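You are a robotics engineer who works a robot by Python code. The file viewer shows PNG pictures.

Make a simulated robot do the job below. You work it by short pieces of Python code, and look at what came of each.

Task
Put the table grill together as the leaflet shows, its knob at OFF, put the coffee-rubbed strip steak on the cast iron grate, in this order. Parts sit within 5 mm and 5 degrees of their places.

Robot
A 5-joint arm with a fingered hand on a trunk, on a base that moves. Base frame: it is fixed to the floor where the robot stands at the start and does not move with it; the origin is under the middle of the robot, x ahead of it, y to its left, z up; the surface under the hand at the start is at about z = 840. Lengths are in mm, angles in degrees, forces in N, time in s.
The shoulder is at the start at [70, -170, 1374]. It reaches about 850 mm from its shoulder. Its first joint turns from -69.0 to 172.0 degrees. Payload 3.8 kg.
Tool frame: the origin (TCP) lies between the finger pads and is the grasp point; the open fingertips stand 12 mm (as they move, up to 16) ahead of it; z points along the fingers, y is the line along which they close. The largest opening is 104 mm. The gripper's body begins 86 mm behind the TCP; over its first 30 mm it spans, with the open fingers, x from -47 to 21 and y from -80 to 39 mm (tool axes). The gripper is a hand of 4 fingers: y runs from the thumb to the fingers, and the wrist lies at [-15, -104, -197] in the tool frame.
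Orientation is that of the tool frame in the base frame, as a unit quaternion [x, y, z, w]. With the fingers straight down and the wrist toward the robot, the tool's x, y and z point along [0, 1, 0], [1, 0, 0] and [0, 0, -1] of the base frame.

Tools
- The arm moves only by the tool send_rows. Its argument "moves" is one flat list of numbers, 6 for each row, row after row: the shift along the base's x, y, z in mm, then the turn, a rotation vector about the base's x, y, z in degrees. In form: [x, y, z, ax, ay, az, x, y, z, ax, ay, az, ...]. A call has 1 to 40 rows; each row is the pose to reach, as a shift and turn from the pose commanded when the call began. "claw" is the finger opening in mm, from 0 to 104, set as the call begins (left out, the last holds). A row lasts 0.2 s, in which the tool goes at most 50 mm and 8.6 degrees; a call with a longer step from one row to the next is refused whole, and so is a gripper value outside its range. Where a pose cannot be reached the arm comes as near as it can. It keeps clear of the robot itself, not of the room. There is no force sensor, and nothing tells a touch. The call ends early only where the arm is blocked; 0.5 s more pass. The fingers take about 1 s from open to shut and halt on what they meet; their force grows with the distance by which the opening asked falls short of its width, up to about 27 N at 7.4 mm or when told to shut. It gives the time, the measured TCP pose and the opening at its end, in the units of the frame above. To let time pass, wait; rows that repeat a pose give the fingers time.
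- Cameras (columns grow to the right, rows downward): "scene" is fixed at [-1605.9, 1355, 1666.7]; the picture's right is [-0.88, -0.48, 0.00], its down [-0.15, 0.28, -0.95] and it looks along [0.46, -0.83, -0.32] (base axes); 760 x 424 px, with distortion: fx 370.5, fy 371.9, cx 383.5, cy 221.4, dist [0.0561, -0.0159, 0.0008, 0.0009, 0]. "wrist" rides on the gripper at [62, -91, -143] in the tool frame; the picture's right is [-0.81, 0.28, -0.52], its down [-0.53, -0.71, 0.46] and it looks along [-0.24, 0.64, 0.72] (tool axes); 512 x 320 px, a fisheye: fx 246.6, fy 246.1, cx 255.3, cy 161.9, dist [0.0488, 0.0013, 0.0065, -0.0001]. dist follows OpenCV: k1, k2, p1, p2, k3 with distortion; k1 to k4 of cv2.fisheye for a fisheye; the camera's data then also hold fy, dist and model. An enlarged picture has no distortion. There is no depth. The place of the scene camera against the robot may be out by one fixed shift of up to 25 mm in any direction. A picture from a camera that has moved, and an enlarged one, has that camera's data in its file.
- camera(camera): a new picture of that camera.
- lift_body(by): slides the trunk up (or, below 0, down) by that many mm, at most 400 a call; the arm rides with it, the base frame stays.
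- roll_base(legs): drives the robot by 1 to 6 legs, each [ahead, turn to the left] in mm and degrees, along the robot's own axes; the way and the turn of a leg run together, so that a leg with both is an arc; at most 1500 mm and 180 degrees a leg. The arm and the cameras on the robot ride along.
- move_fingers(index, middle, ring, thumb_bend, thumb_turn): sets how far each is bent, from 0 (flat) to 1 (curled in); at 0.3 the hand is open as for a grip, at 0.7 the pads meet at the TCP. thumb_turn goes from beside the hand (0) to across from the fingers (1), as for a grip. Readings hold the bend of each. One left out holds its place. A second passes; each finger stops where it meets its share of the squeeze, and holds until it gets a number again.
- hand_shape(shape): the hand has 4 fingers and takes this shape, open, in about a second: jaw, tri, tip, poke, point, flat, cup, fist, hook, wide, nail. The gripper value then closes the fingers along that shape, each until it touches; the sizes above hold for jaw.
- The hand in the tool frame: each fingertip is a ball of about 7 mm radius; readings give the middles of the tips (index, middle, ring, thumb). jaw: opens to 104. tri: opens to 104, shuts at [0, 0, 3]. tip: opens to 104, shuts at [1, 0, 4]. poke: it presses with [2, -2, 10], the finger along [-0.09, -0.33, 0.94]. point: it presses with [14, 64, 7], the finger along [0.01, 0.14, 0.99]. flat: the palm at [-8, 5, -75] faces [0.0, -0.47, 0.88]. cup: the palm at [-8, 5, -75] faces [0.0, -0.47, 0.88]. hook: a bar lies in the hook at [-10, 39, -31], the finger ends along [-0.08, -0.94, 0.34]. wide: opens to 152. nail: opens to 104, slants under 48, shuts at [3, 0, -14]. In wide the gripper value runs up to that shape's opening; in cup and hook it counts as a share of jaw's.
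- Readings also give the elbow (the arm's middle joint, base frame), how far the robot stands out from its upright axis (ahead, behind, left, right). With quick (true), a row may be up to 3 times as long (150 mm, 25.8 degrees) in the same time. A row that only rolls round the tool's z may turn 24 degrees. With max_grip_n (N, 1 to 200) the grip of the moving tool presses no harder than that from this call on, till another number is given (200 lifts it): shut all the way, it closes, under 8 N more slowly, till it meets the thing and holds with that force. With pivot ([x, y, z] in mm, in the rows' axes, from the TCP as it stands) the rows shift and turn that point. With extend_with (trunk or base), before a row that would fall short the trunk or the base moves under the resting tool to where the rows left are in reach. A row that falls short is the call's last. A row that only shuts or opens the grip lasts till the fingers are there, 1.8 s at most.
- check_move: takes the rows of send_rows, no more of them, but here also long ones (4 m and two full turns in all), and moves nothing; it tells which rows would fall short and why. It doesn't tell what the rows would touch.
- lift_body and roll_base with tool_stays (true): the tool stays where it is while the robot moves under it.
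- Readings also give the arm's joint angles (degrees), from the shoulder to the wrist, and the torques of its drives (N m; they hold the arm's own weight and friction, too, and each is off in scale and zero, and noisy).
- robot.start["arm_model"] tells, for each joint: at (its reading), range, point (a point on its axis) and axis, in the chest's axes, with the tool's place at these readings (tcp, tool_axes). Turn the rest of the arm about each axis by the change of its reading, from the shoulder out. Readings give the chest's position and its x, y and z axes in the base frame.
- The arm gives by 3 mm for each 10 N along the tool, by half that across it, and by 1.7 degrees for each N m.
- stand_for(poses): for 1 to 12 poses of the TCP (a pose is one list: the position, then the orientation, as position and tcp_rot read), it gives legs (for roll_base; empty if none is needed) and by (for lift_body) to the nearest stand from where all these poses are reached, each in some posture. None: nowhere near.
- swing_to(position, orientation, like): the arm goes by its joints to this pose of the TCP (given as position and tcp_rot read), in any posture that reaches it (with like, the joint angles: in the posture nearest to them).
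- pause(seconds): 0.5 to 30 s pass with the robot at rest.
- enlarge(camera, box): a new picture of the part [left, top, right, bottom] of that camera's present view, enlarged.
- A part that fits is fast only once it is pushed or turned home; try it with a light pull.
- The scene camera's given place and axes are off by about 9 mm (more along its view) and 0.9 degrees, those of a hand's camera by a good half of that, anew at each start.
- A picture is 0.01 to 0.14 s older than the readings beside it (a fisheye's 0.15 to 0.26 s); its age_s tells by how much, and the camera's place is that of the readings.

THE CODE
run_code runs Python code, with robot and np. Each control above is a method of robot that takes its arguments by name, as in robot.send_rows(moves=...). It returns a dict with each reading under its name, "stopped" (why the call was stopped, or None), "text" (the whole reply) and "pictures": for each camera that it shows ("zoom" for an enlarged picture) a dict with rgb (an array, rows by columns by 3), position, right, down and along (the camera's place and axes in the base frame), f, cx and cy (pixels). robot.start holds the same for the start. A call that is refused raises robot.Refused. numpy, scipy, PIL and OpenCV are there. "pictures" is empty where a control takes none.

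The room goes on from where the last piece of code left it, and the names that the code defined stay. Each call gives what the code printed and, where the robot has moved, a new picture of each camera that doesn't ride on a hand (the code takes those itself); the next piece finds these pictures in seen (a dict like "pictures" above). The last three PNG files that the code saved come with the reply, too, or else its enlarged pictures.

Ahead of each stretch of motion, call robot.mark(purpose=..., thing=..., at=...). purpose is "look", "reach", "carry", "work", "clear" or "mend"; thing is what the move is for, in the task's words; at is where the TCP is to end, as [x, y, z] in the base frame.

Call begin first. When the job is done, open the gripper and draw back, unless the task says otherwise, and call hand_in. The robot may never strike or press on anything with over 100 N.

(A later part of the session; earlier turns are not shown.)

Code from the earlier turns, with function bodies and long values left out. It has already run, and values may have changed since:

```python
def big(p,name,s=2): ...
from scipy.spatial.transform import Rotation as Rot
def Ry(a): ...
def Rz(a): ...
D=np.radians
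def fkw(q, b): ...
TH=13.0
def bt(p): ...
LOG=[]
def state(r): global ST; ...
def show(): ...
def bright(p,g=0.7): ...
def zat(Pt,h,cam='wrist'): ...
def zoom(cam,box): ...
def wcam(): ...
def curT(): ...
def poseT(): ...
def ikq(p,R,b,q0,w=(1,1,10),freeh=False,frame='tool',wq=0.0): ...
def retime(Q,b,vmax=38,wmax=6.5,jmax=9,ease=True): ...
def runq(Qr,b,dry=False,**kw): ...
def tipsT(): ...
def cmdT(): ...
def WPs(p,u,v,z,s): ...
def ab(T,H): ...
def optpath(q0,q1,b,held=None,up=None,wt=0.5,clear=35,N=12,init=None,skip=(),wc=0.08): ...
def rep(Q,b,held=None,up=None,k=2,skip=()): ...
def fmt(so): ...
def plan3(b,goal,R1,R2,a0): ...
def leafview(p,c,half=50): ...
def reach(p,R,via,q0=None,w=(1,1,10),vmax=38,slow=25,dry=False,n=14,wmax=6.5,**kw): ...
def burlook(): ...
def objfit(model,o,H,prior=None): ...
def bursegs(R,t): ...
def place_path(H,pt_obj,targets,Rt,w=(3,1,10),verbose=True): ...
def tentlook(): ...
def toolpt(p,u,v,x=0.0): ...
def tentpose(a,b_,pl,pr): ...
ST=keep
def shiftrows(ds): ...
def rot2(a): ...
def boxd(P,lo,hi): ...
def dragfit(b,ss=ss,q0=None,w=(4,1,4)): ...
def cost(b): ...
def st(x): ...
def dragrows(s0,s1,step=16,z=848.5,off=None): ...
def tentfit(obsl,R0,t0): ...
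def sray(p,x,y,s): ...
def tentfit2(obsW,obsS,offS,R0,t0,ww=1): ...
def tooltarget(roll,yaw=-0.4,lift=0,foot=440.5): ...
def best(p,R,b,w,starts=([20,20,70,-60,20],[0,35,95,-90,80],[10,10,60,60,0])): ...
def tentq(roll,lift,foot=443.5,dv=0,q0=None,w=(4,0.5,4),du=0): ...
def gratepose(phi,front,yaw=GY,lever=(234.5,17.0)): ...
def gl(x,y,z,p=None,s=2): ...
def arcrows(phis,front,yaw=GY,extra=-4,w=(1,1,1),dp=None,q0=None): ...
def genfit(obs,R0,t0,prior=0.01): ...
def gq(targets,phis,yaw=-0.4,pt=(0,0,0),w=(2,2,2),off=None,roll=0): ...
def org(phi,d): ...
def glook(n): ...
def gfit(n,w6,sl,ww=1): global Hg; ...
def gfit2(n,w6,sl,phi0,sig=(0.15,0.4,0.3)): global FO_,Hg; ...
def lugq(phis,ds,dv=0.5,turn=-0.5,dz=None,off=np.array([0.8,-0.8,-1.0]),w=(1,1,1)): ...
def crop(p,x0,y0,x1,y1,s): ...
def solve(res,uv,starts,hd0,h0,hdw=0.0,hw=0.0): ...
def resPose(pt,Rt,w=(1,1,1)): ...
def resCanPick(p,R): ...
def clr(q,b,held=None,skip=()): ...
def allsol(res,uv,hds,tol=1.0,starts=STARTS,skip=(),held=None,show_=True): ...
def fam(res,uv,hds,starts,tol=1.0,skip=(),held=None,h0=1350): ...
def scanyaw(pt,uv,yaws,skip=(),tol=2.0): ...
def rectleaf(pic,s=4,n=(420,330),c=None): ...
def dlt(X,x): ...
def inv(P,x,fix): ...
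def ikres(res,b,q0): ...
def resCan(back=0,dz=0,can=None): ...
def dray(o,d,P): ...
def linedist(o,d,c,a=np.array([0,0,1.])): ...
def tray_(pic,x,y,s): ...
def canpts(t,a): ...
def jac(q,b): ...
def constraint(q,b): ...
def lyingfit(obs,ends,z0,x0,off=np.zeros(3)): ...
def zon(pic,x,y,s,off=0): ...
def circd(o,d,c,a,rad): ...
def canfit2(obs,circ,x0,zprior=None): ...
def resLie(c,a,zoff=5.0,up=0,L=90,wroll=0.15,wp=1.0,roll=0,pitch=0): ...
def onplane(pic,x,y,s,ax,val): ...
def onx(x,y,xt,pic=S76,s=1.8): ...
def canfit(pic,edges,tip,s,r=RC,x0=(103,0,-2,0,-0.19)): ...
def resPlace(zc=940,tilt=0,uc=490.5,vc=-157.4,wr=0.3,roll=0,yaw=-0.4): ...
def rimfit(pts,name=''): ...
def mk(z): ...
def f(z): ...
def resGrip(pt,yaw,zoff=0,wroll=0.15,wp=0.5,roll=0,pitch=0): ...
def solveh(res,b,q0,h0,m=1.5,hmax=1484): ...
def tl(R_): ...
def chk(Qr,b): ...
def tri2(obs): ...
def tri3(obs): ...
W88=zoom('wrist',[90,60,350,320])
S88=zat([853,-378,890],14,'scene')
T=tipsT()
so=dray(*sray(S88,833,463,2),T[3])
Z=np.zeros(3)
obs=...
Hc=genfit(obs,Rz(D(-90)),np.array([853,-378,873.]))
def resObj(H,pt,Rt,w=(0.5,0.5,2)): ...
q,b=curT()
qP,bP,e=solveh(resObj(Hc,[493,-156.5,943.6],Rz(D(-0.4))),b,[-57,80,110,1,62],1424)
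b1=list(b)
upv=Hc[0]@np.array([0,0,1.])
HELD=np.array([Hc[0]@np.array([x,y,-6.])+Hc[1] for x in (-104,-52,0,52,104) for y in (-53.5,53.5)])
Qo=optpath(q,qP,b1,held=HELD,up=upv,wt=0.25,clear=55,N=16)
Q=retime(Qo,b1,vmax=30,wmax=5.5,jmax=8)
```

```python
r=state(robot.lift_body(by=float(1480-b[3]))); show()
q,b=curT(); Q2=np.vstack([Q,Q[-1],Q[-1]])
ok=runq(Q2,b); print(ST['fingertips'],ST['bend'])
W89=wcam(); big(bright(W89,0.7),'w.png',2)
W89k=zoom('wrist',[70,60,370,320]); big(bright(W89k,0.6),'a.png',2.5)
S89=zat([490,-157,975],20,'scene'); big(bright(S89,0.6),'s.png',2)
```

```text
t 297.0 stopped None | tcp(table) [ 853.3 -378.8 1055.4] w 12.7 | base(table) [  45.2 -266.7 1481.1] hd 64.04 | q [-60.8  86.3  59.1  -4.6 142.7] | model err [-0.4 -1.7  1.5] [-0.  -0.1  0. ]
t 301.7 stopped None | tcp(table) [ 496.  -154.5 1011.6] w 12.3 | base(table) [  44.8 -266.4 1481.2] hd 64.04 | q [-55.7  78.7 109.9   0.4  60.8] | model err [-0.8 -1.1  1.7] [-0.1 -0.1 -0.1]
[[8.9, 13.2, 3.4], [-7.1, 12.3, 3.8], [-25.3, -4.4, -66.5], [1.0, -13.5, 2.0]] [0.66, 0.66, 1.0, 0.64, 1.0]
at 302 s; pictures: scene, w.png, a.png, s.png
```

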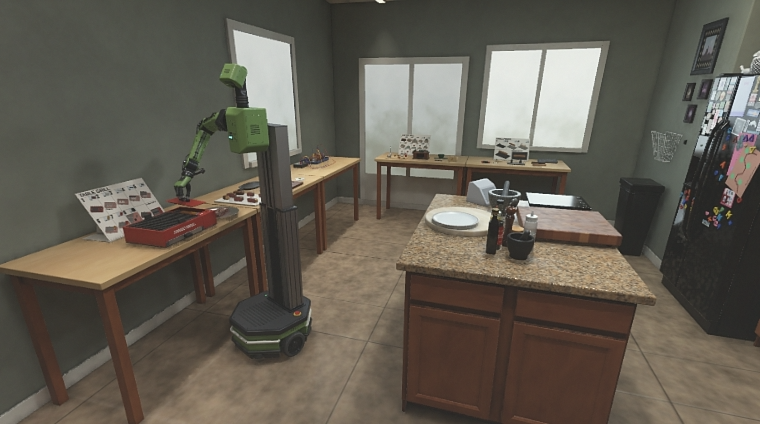

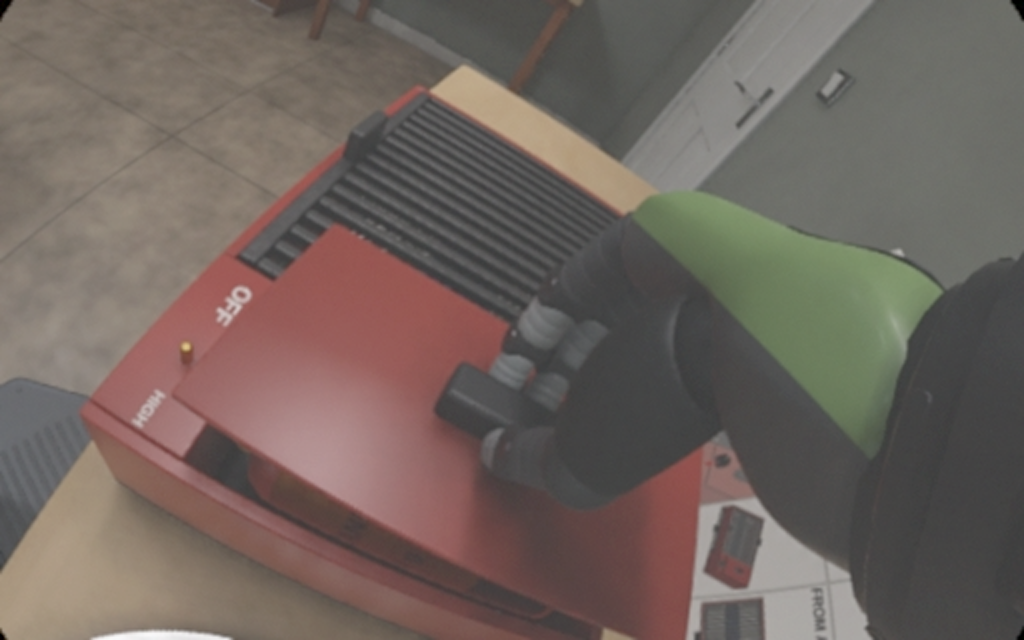

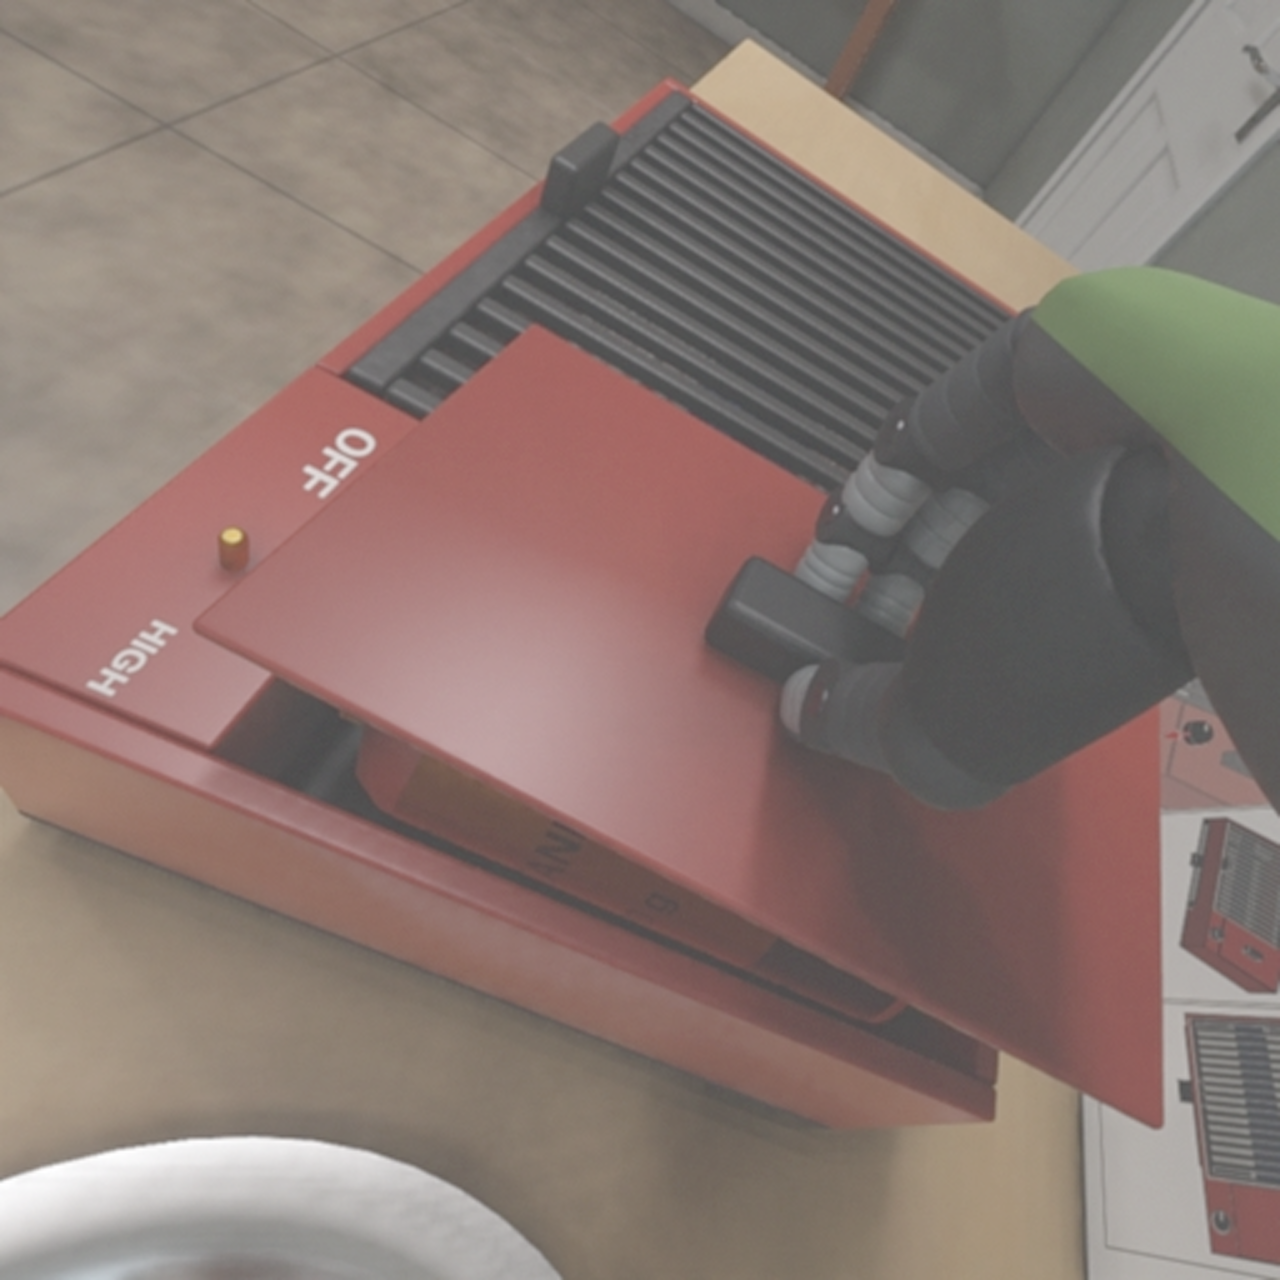

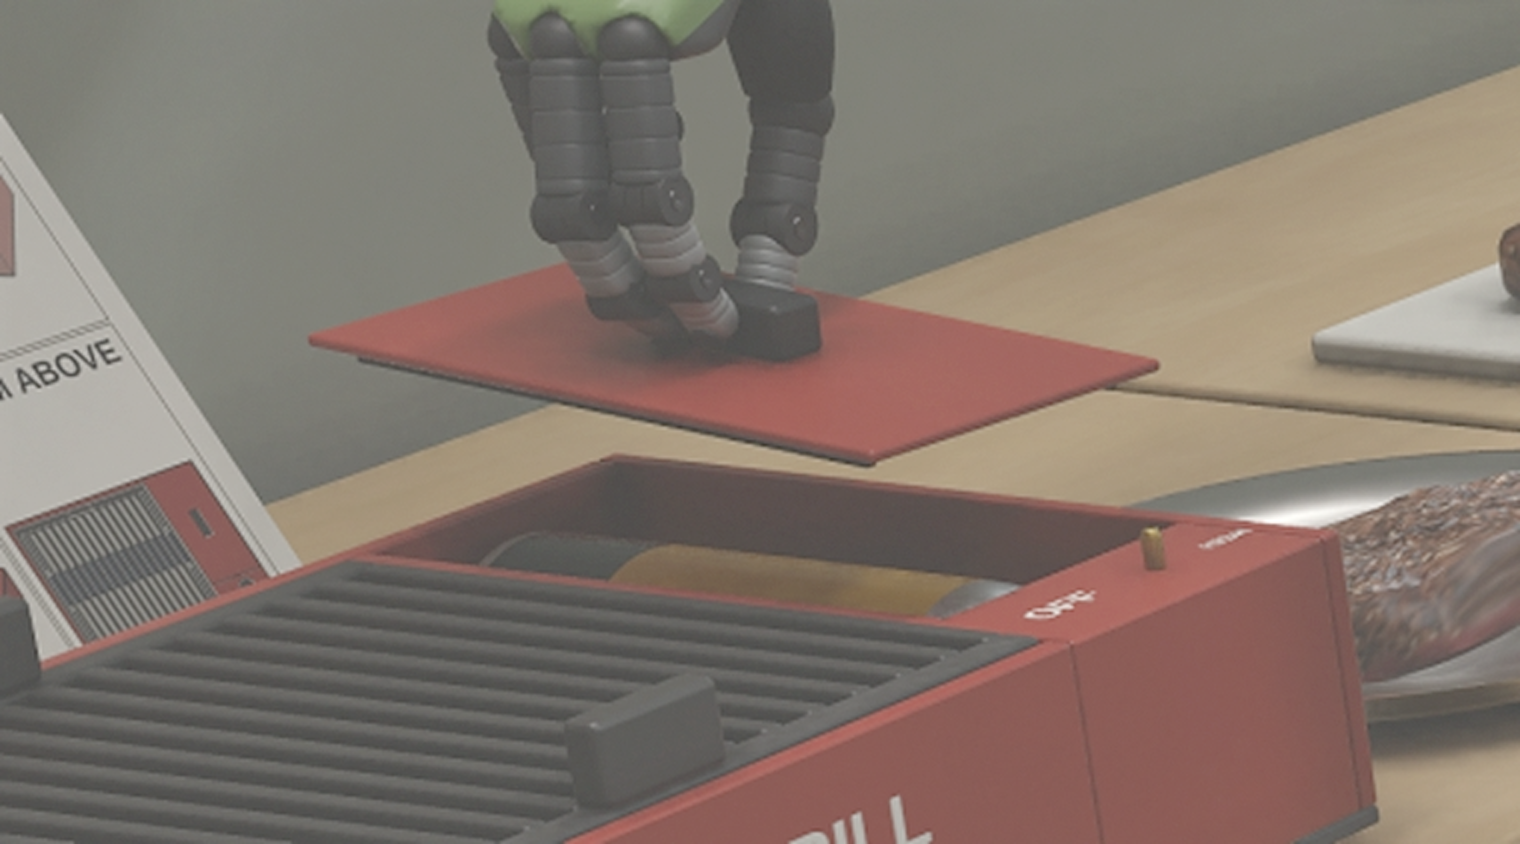

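```python
for n,x,y in [('FR in',216,748),('BR out',995,1120),('BR gap',998,1086),('right out',0,712),('spindle',233,558),('front out',318,368)]: print(n,WPs(W89k,x,y,940.4,2.5))
so=np.mean([dray(*sray(S89,1155,567,2),WPs(W89k,233,558,940.4,2.5)),dray(*sray(S89,1172,524,2),WPs(W89k,216,748,940.4,2.5))],0); print('so',so)
obs=[(W89k,193,626,2.5,(-103.7,-53.2,-0.7),1,Z),(W89k,535,322,2.5,(-103.7,53.2,-0.3),1,Z),(W89k,1163,1129,2.5,(103.7,-53.2,-1.2),1,Z),(W89k,757,557,2.5,(-23.5,7.5,17.3),0.5,Z),(W89k,705,636,2.5,(-24,-8,0.5),0.5,Z),(S89,308,338,2,(103.7,53.2,-0.7),0.7,so),(S89,876,457,2,(-103.7,53.2,-0.5),0.7,so),(S89,1159,363,2,(-103.7,-53.2,-0.7),0.7,so)]
Hc=genfit(obs,np.eye(3),np.array([493,-156,1000.]))
Rc,tc=ab(poseT(),Hc)
for zl in (-7,-8):
    out=[]
    for x,y in [(359,362),(868,467),(1115,387)]:
        o,d=sray(S89,x,y,2); o=Rc.T@(o+so-tc); d=Rc.T@d; out.append(np.round(o+d*(zl-o[2])/d[2],1).tolist())
    print(out)
Sl=zoom('scene',[168,197,198,207]); big(bright(Sl,0.6),'s.png',2)
```

```text
FR in [ 388.9 -203.2  940.4]
BR out [ 597.3 -210.9  940.4]
BR gap [ 597.6 -203.4  940.4]
right out [ 353.4 -212.4  940.4]
spindle [ 362.9 -164.2  940.4]
front out [ 340.6 -102.   940.4]
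so [-1.2 -0.9 -0.5]
res [0.6 0.8 0.1 0.3 0.9 0.8 1.1 0.6] pos [ 491.1 -155.1  998.7] ZYX [-4.  -3.5  0.9] | in tool [-93.2  -8.   -4.4] [ -1.9   4.  -13.2]
[[89.1, 48.5, -7.0], [-96.3, 47.3, -7.0], [-96.6, -44.2, -7.0]]
[[91.6, 46.3, -8.0], [-94.0, 45.1, -8.0], [-94.3, -46.6, -8.0]]
at 302 s; pictures: s.png
```

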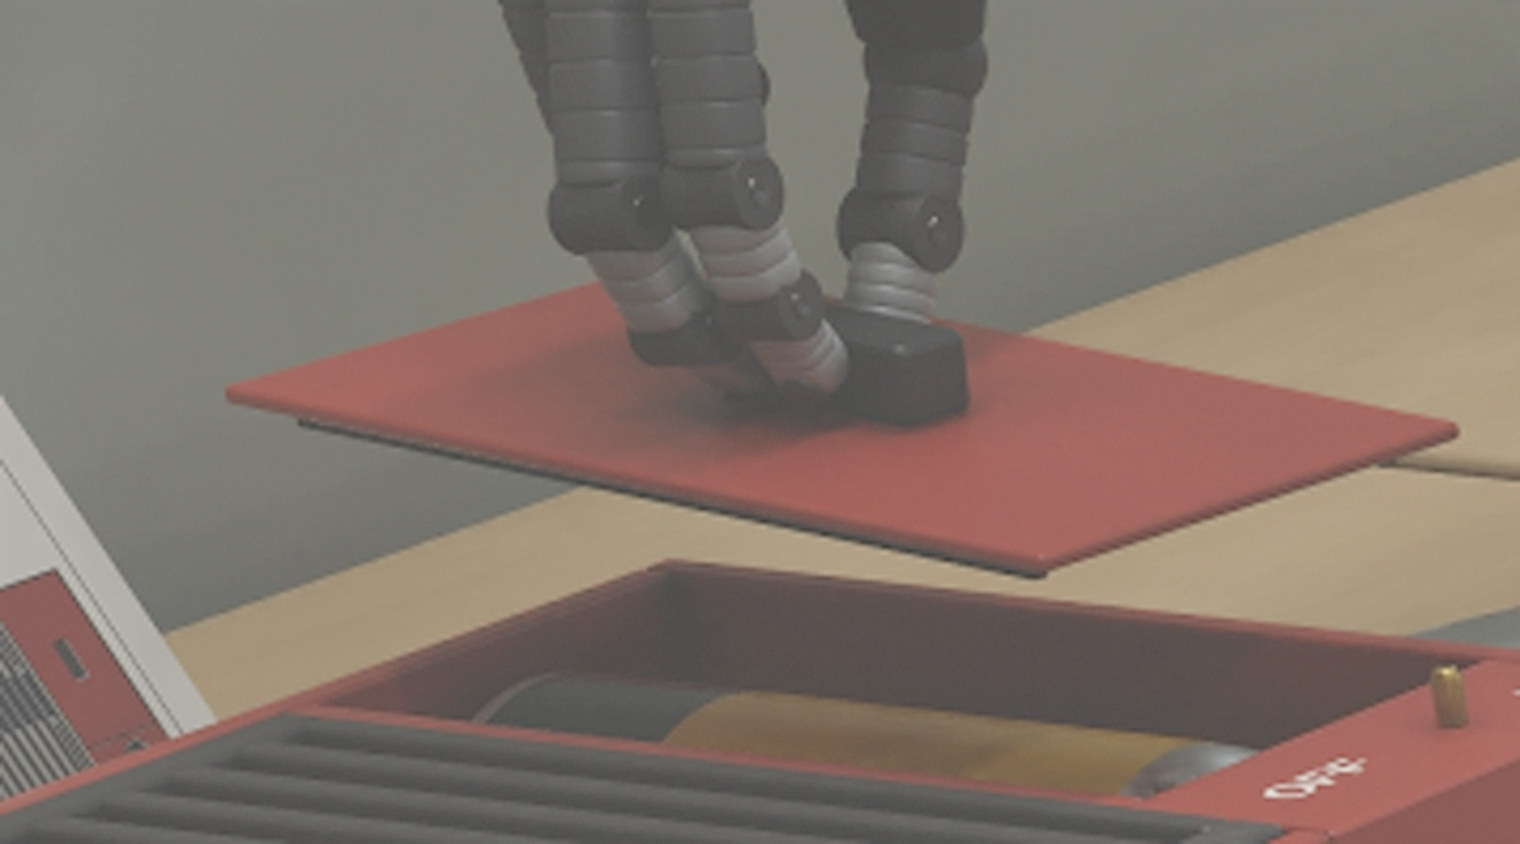

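```python
q,b=curT()
TGT=np.array([493.3,-155.3,943.6])
qP,bP,e=solveh(resObj(Hc,TGT,Rz(D(-0.3))),b,q,1424); print(qP,bP,e)
Q=retime(np.linspace(q,qP,4),b,vmax=10,wmax=2.5,jmax=4); ok=runq(Q,b)
Rc,tc=ab(poseT(),Hc); print(tc,Rot.from_matrix(Rc).as_euler('ZYX',degrees=True))
r=state(robot.lift_body(by=float(943.6+14-tc[2]))); r=state(robot.pause(seconds=0.5)); show()
W90k=zoom('wrist',[70,60,370,320]); big(bright(W90k,0.6),'a.png',2.5)
S90=zat([490,-157,955],18,'scene'); big(bright(S90,0.6),'s.png',2)
```

```text
[-56.9  84.1 106.8   7.9  65. ] [np.float64(44.81945065295605), np.float64(-266.4102603939406), np.float64(64.03802205237251), np.float64(1415.5476442088664)] 7.099108677530976e-12
t 302.8 stopped None | tcp(table) [ 499.4 -154.5 1021.7] w 12.3 | base(table) [  45.9 -265.6 1480.6] hd 64.04 | q [-56.8  84.1 107.2   7.   65.1] | model err [ 0.5  2.4 -0.2] [-0.  -0.1  0.1]
[ 493.8 -155.6 1009.1] [-0.7 -0.3 -0.1]
t 304.6 stopped None | tcp(table) [ 500.5 -153.6  970.8] w 12.3 | base(table) [  44.2 -266.  1429.4] hd 64.04 | q [-56.8  84.  107.1   7.   65. ] | model err [-1.2  0.2 -1. ] [ 0.1 -0.2  0. ]
at 305 s; pictures: scene, a.png, s.png
```

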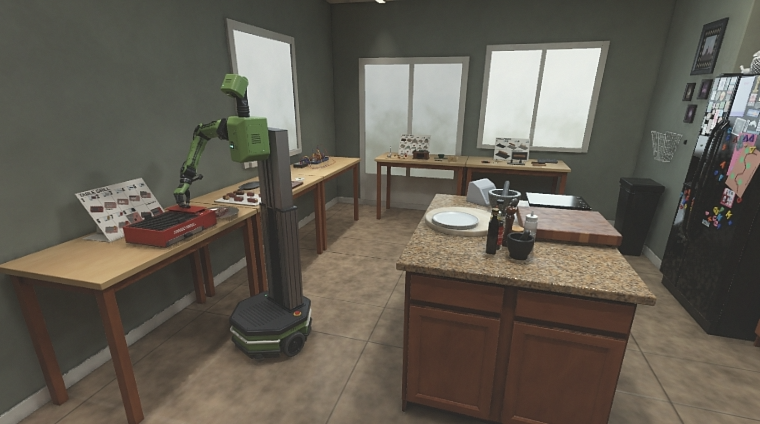

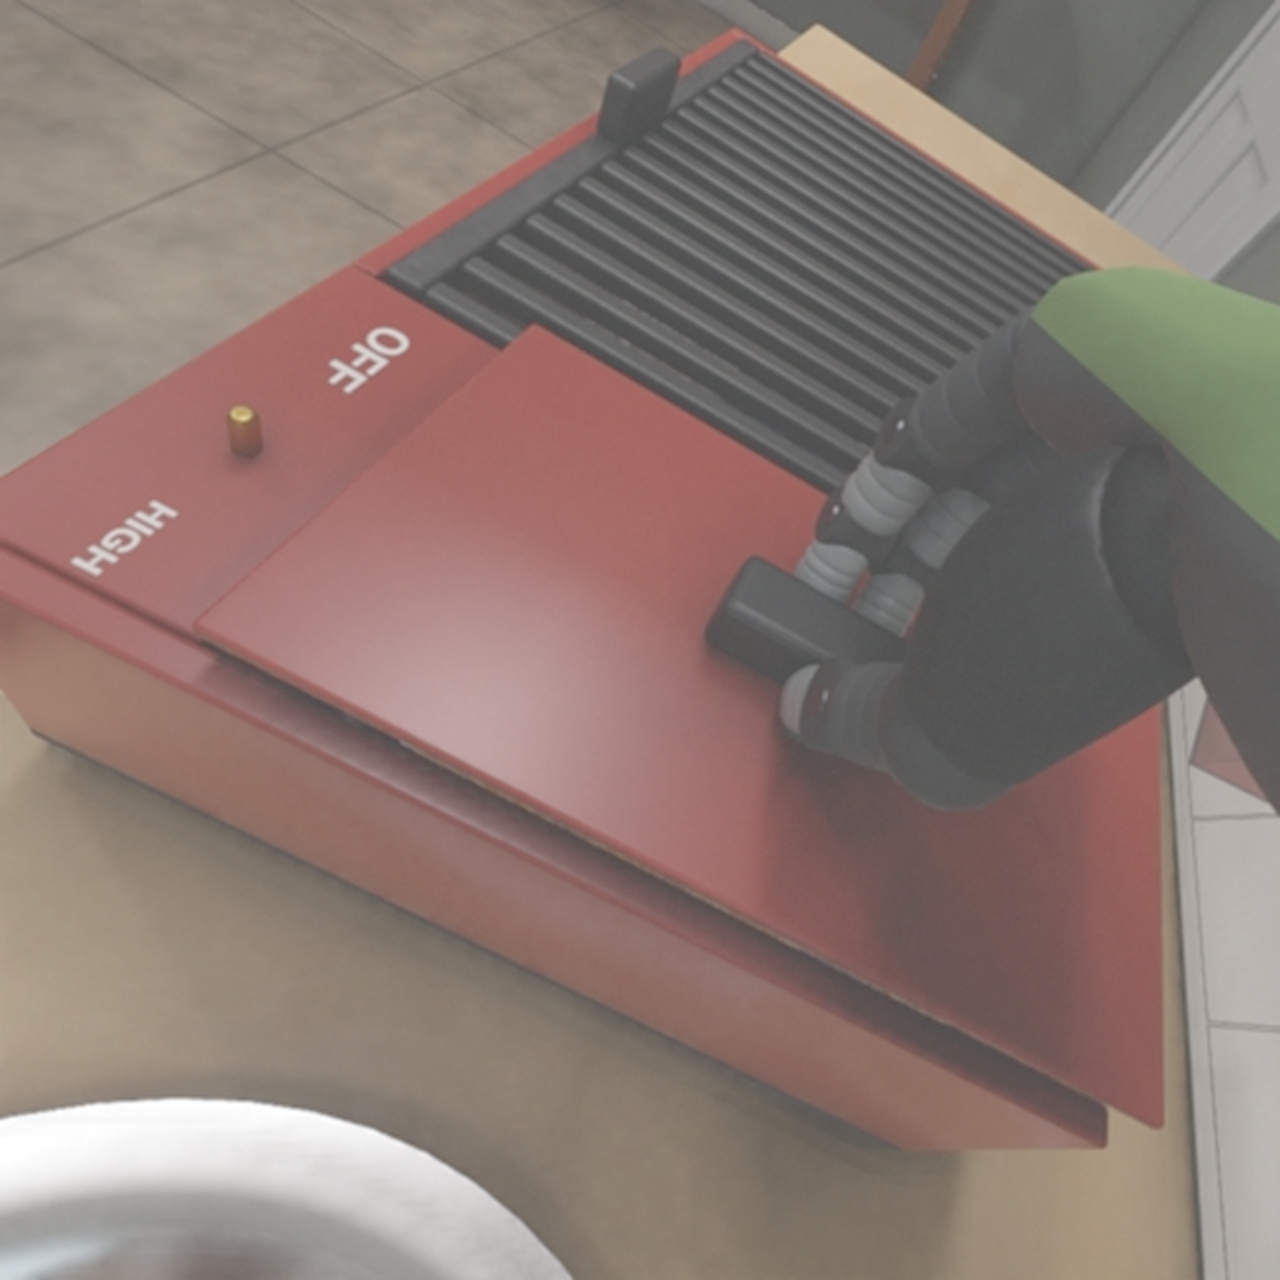

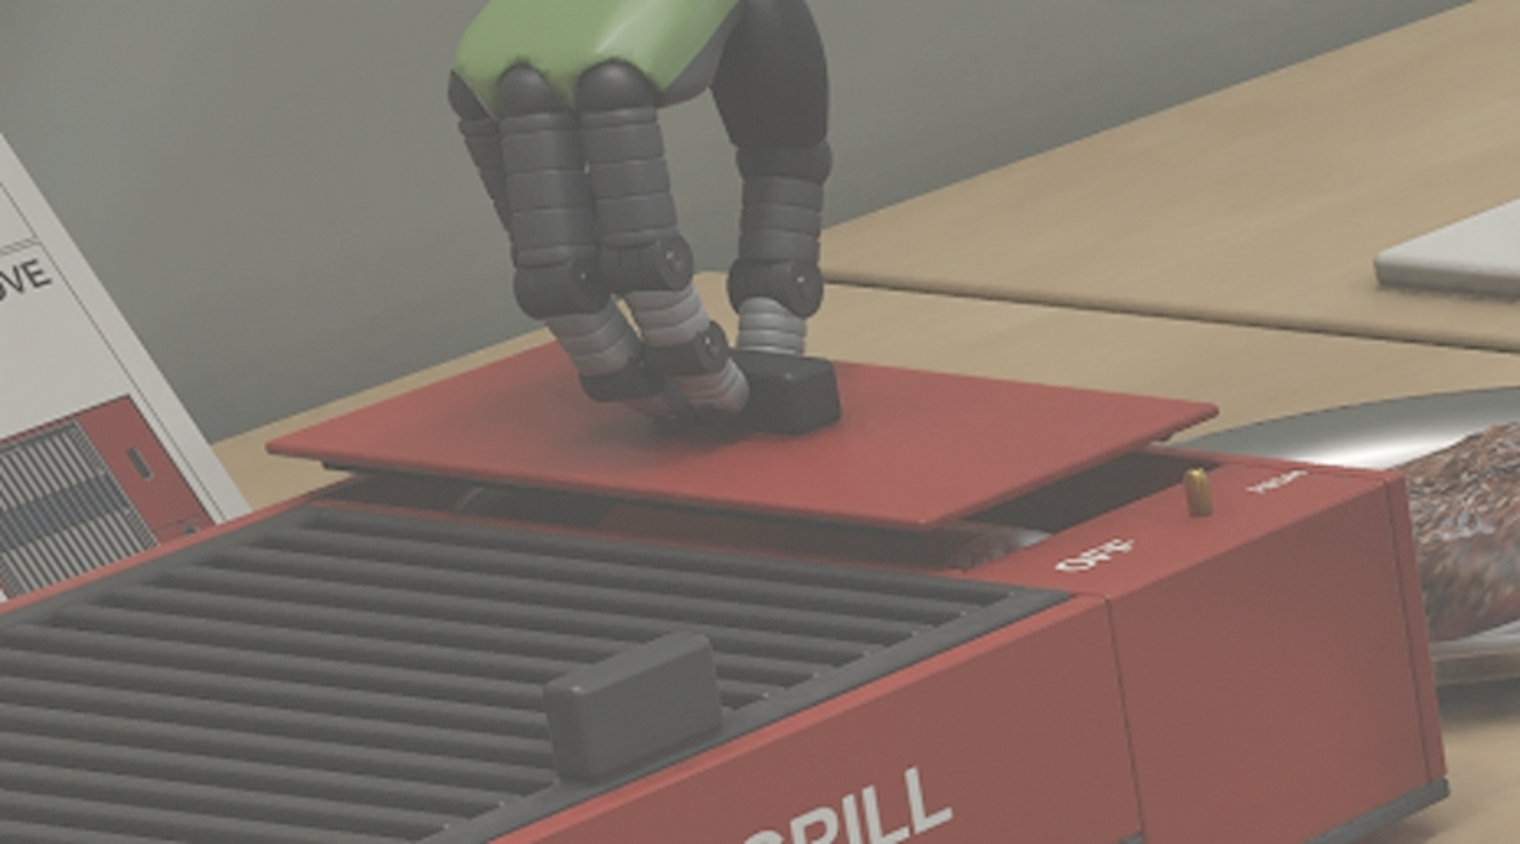

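```python
for n,x,y in [('BR out',1108,1147),('right out',0,600),('spindle',245,446),('front out',357,264),('right gap',0,543),('right gap',190,637)]: print(n,WPs(W90k,x,y,940.4,2.5))
so=dray(*sray(S90,1200,513,2),WPs(W90k,245,446,940.4,2.5)); print('so',so)
obs=[(W90k,193,626,2.5,(-103.7,-53.2,-0.7),1,Z),(W90k,535,322,2.5,(-103.7,53.2,-0.3),1,Z),(W90k,1163,1129,2.5,(103.7,-53.2,-1.2),1,Z),(W90k,757,557,2.5,(-23.5,7.5,17.3),0.5,Z),(W90k,705,636,2.5,(-24,-8,0.5),0.5,Z),(S90,265,445,2,(103.7,53.2,-0.7),0.7,so),(S90,921,522,2,(-103.7,53.2,-0.5),0.7,so),(S90,1218,407,2,(-103.7,-53.2,-0.7),0.7,so)]
Hc=genfit(obs,np.eye(3),np.array([493,-156,960.]))
```

```text
BR out [ 597.4 -212.7  940.4]
right out [ 357.6 -212.9  940.4]
spindle [ 362.  -164.3  940.4]
front out [ 340.  -100.   940.4]
right gap [ 349.  -204.6  940.4]
right gap [ 385.  -204.3  940.4]
so [-1.7 -1.1 -1. ]
res [0.4 0.7 0.6 0.1 0.8 0.6 0.2 0.7] pos [ 494.3 -154.9  956.3] ZYX [-0.7 -0.4 -0.1] | in tool [-93.2  -8.1  -4.3] [ -2.1   4.3 -15.1]
at 305 s; pictures: none, as the robot has not moved
```

```python
q,b=curT()
Rc,tc=ab(poseT(),Hc)
# same shift from the model pose, so that reading noise cancels
Rm,tm=ab(fkw(q,b)[:2],Hc)
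qP,bP,e=solveh(resObj(Hc,tm+np.array([-1.1,-2.0,0]),Rz(D(0.35))@Ry(D(0.4))@Rm),b,q,b[3]); print(qP,bP[3]-b[3],e)
p0,R0=fkw(q,b)[:2]; p1,R1=fkw(qP,b)[:2]; Rm1,tm1=ab((p1,R1),Hc); print(tm1-tm)
d=bt(p1)-bt(p0); w=Rz(D(TH))@Rot.from_matrix(R1@R0.T).as_rotvec(degrees=True)
r=state(robot.send_rows(moves=[float(x) for x in np.r_[d,w]]*2)); show()
dz=float(943.2-(tc[2]+(tm1-tm)[2])); print(dz)
r=state(robot.lift_body(by=dz)); r=state(robot.pause(seconds=0.5)); show(); print(cmdT(),ST['joint torques'])
W91k=zoom('wrist',[70,60,370,320]); big(bright(W91k,0.6),'a.png',2.5)
S91=zat([490,-157,955],18,'scene'); big(bright(S91,0.6),'s.png',2)
```

```text
[-57.1  84.  106.8   7.8  64.9] 0.5493951656098943 1.3237018394803137e-13
[-1.1 -2.  -0.5]
t 305.2 stopped None | tcp(table) [ 499.2 -156.9  968.4] w 13.3 | base(table) [  44.5 -266.4 1428.4] hd 64.04 | q [-57.1  84.4 106.6   8.2  65.2] | model err [-0.4  1.7  0.5] [ 0.2 -0.1 -0. ]
-12.53923755360836
t 306.6 stopped None | tcp(table) [ 499.6 -151.7  961.2] w 13.3 | base(table) [  42.5 -267.8 1416.6] hd 64.04 | q [-56.9  85.2 106.9   7.8  65.9] | model err [-1.1 -1.5 -1.5] [-0.1  0.1 -0. ]
[ 498.7 -156.4  956.4] [-1.46, 2.86, -0.68, 0.86, 0.06, -0.43, -0.1]
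at 307 s; pictures: scene, a.png, s.png
```

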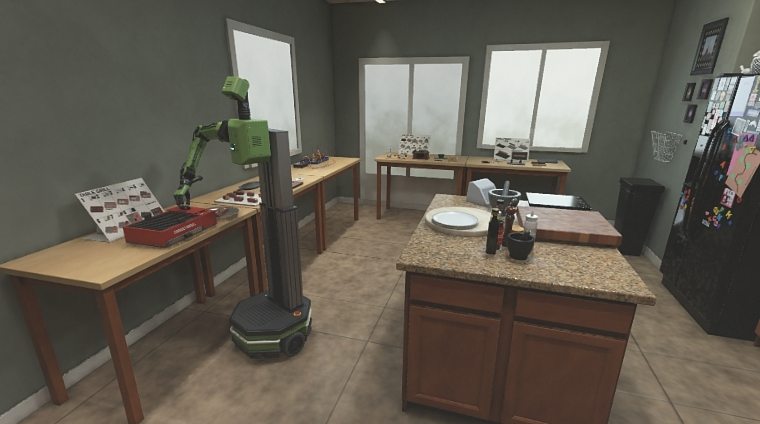

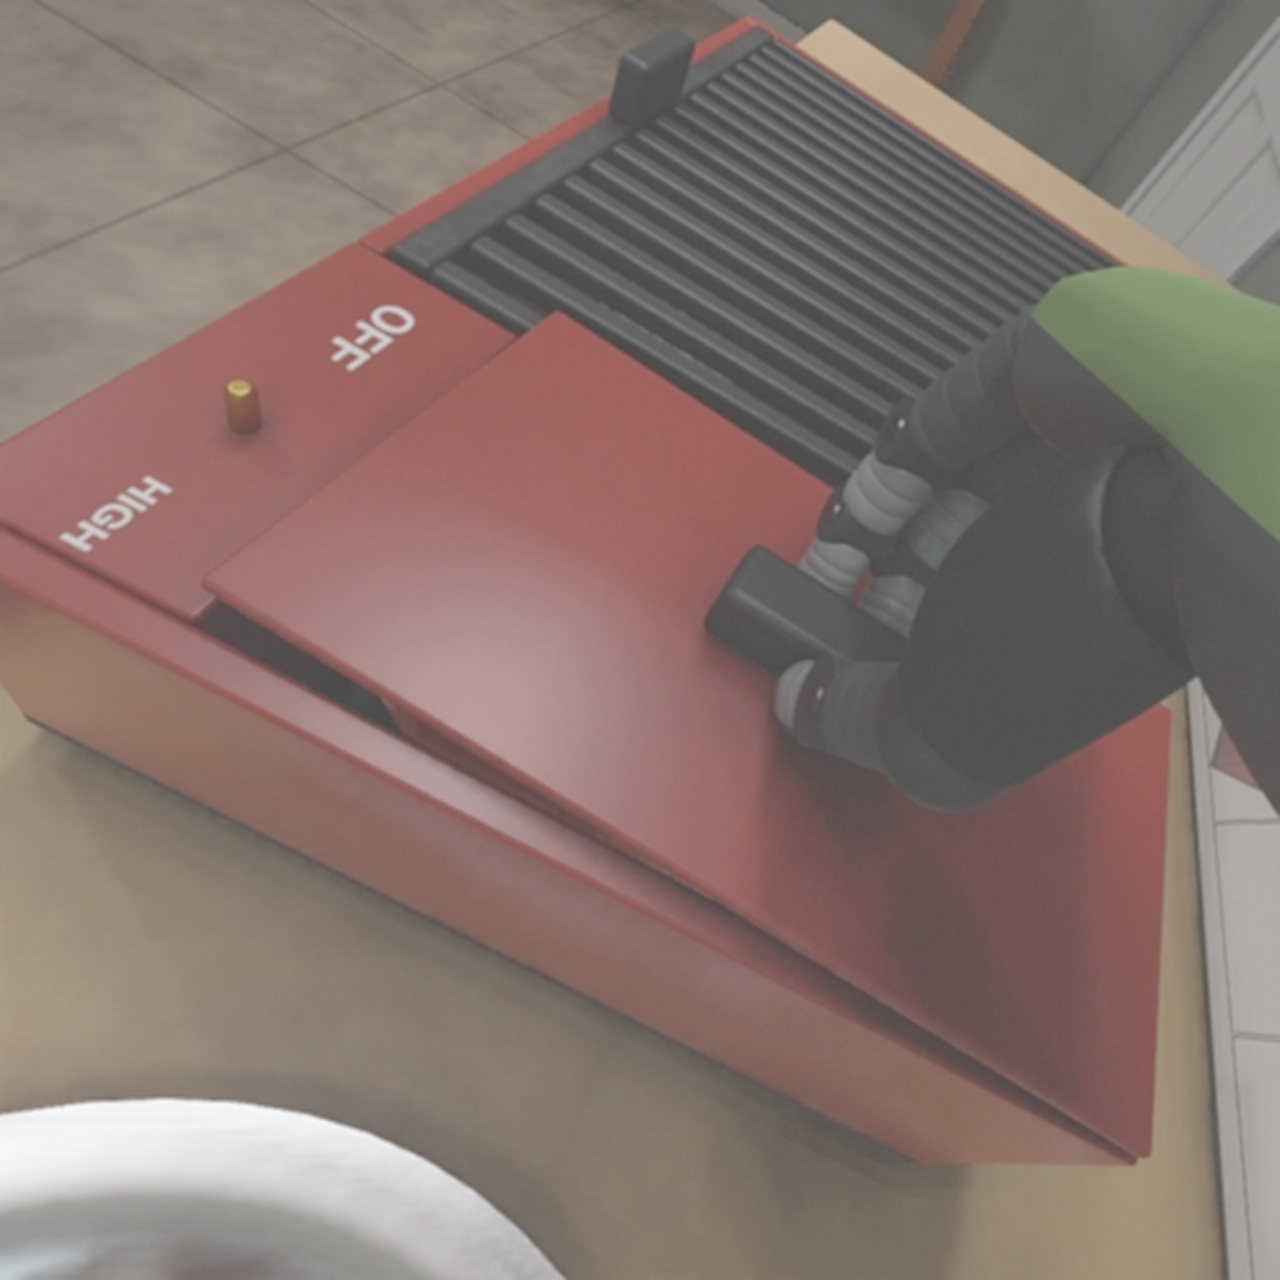

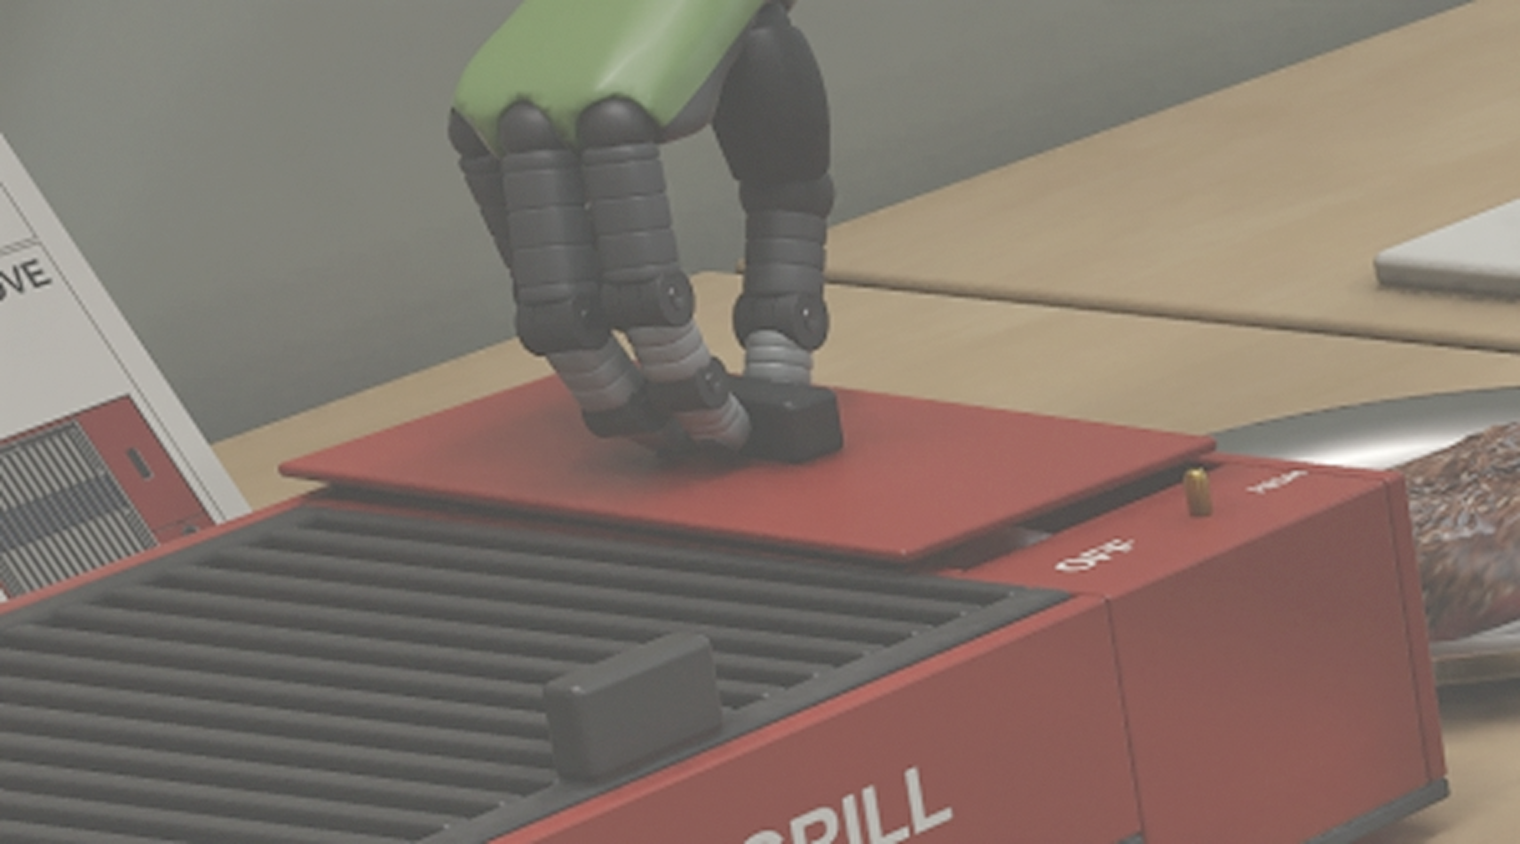

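```python
for n,x,y in [('BR out',1138,1163),('right out',0,578),('spindle',244,421),('front out',358,241),('FR in',195,619)]: print(n,WPs(W91k,x,y,940.4,2.5))
so=dray(*sray(S91,1200,513,2),WPs(W91k,244,421,940.4,2.5)); print('so',so)
obs=[(W91k,203,583,2.5,(-103.7,-53.2,-0.7),1,Z),(W91k,558,310,2.5,(-103.7,53.2,-0.3),1,Z),(W91k,1151,1157,2.5,(103.7,-53.2,-1.2),1,Z),(W91k,759,546,2.5,(-23.5,7.5,17.3),0.5,Z),(W91k,705,625,2.5,(-24,-8,0.5),0.5,Z),(S91,278,466,2,(103.7,53.2,-0.7),0.7,so),(S91,903,553,2,(-103.7,53.2,-0.5),0.7,so),(S91,1217,440,2,(-103.7,-53.2,-0.7),0.7,so)]
Hc=genfit(obs,np.eye(3),np.array([493,-156,950.])); print(ST['fingertips'],ST['bend'],LOG[-3]['fingertips'],LOG[-3]['bend'])
```

```text
BR out [ 597.4 -212.   940.4]
right out [ 360.6 -211.5  940.4]
spindle [ 362.7 -163.3  940.4]
front out [ 340.1 -100.   940.4]
FR in [ 387.8 -203.   940.4]
so [-0.8 -0.3 -1. ]
res [0.3 0.6 0.4 0.1 0.7 0.4 0.3 0.6] pos [ 493.6 -152.5  949. ] ZYX [-3.5 -0.1  0.4] | in tool [-96.7  -8.3  -3.3] [ -1.4   4.3 -12.9]
[[8.2, 15.2, 2.8], [-8.4, 11.5, 3.1], [-25.3, -4.4, -66.5], [2.1, -14.6, 2.9]] [0.66, 0.68, 1.0, 0.63, 1.0] [[7.7, 13.4, 2.8], [-15.0, 10.5, 2.7], [-25.3, -4.4, -66.5], [0.3, -14.4, 3.3]] [0.66, 0.68, 1.0, 0.64, 1.0]
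at 307 s; pictures: none, as the robot has not moved
```

```python
robot.mark(purpose="mend",thing="bay cover",at=bt([498.5,-156.5,956]).tolist())
qc=np.array([-57.1,84.4,106.6,8.2,65.2]); q,b=curT()
p0,R0=fkw(qc,b)[:2]
q1,_,ep,er=ikq(p0+[-0.3,0.5,3.6],Rz(D(3.1))@R0,b,qc,w=(1,1,5)); print(q1,ep,er)
p1,R1=fkw(q1,b)[:2]; d=bt(p1)-bt(p0); w=Rz(D(TH))@Rot.from_matrix(R1@R0.T).as_rotvec(degrees=True); print(d,w)
rows=np.r_[d*0.7,w*0.3,d,w*0.7,d,w,d,w]
r=state(robot.send_rows(moves=[float(x) for x in rows])); show(); print(cmdT(),ST['joint torques'],ST['fingertips'])
W92k=zoom('wrist',[70,60,370,320]); big(bright(W92k,0.6),'a.png',2.5)
S92=zat([490,-157,955],18,'scene'); big(bright(S92,0.6),'s.png',2)
```

```text
[-57.7  86.5 105.8  10.9  64.8] [ 0.  0. -0.] [ 0.1  0.3 -0. ]
[-0.4  0.4  3.6] [-0.2  0.3  3.1]
t 307.6 stopped None | tcp(table) [ 499.1 -154.1  961.3] w 13.6 | base(table) [  44.2 -265.4 1416.3] hd 64.06 | q [-57.5  86.6 106.1  10.3  65. ] | model err [-0.8  2.3 -0.3] [-0.1 -0.1 -0.1]
[ 498.5 -156.   959.8] [1.51, 4.75, -1.11, 1.38, 0.03, 0.56, -0.01] [[8.2, 15.2, 2.8], [-8.4, 11.5, 3.1], [-25.3, -4.4, -66.5], [2.7, -14.1, 2.4]]
at 308 s; pictures: scene, a.png, s.png
```

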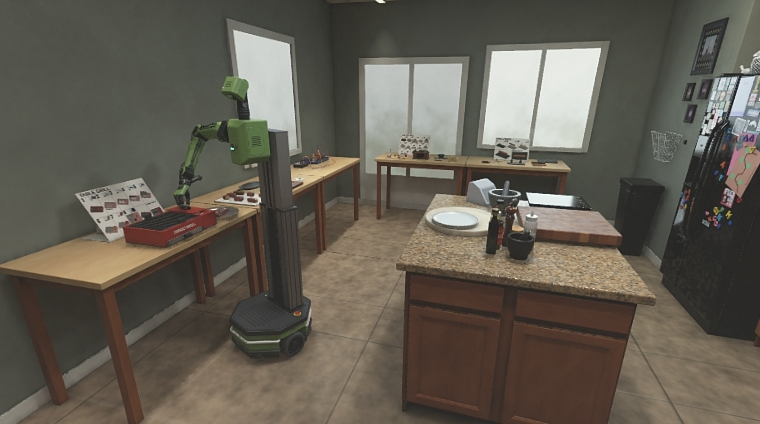

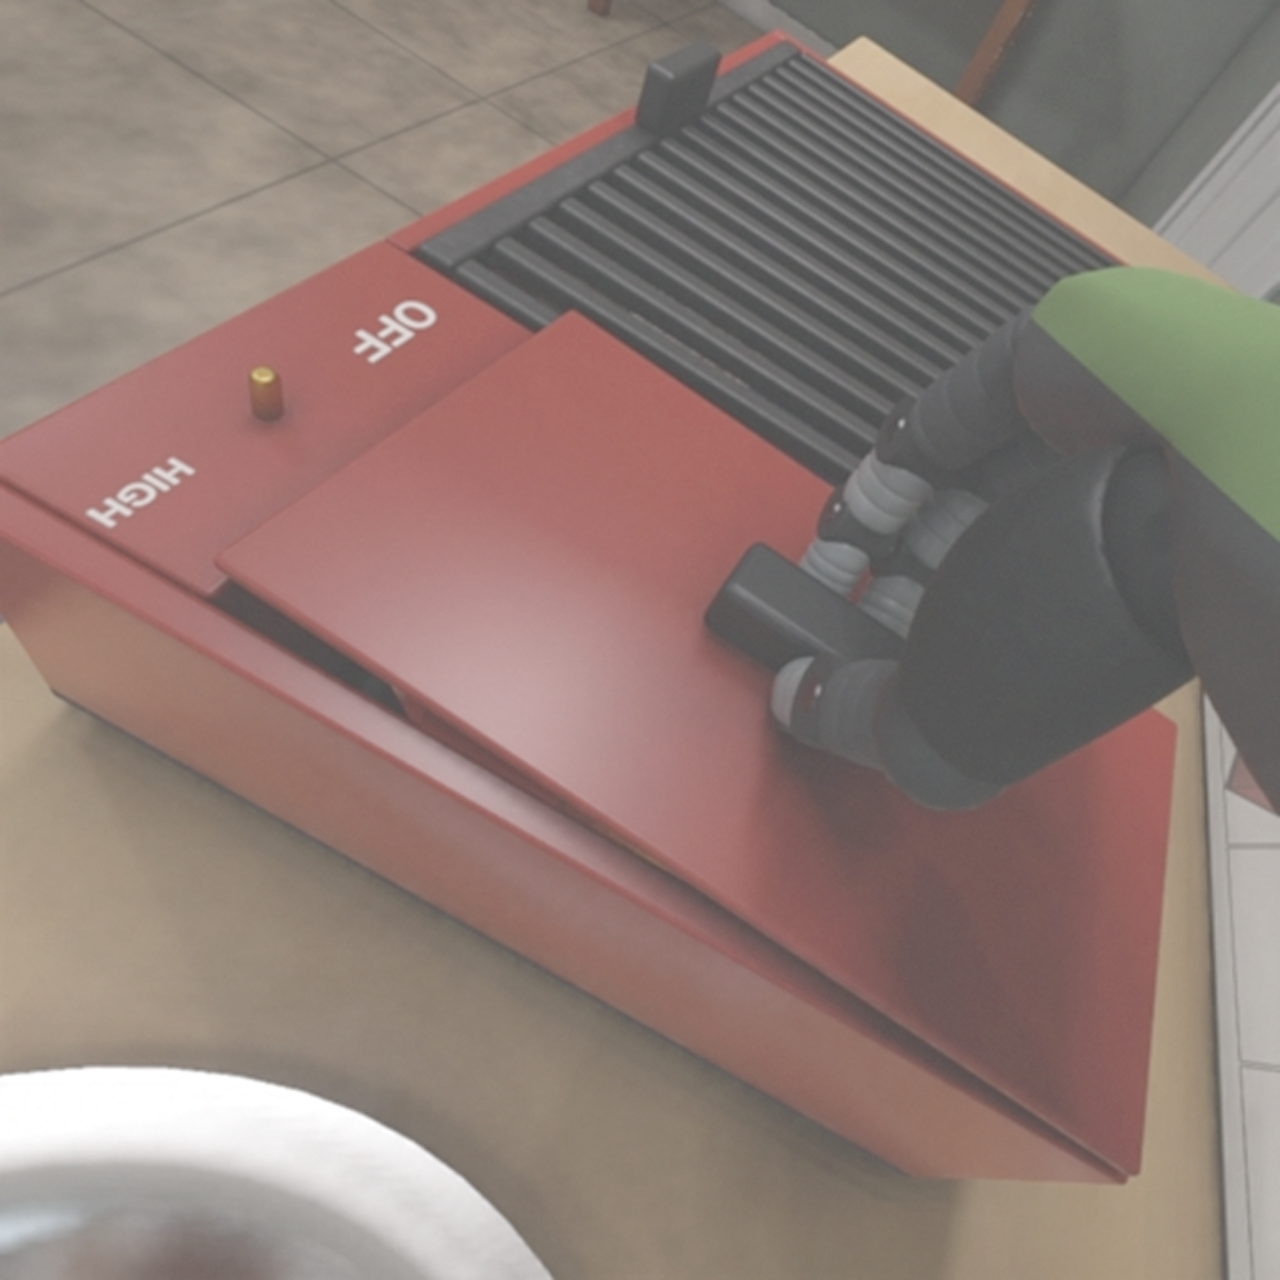

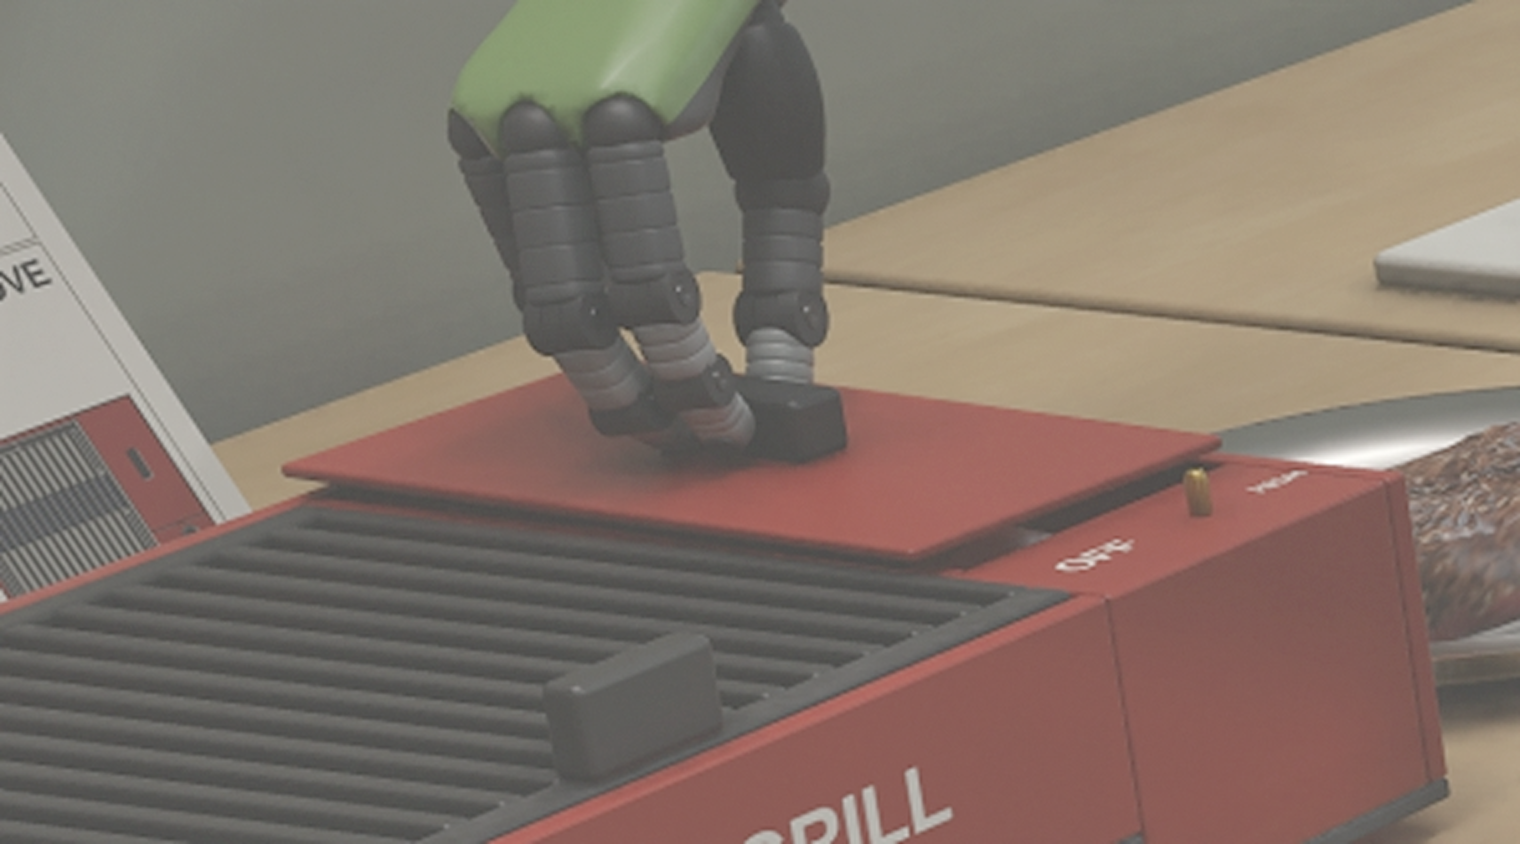

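```python
r=state(robot.lift_body(by=4)); r=state(robot.pause(seconds=0.5)); show(); print(cmdT(),ST['joint torques'],ST['fingertips'],ST['bend'])
W93k=zoom('wrist',[70,60,370,320]); big(bright(W93k,0.6),'a.png',2.5)
S93=zat([490,-157,955],18,'scene'); big(bright(S93,0.6),'s.png',2)
```

```text
t 308.9 stopped None | tcp(table) [ 498.6 -155.6  964. ] w 12.0 | base(table) [  44.6 -267.  1421.9] hd 64.04 | q [-57.8  86.4 106.   10.5  64.7] | model err [-0.3 -0.7  1.1] [ 0.  -0.1  0.1]
[ 498.2 -155.3  963.3] [4.56, 5.66, -0.87, 1.97, 0.06, 0.81, 0.17] [[9.1, 13.2, 2.6], [-5.8, 11.0, 3.9], [-25.3, -4.4, -66.5], [5.1, -14.5, 1.6]] [0.66, 0.66, 1.0, 0.63, 1.0]
at 309 s; pictures: scene, a.png, s.png
```

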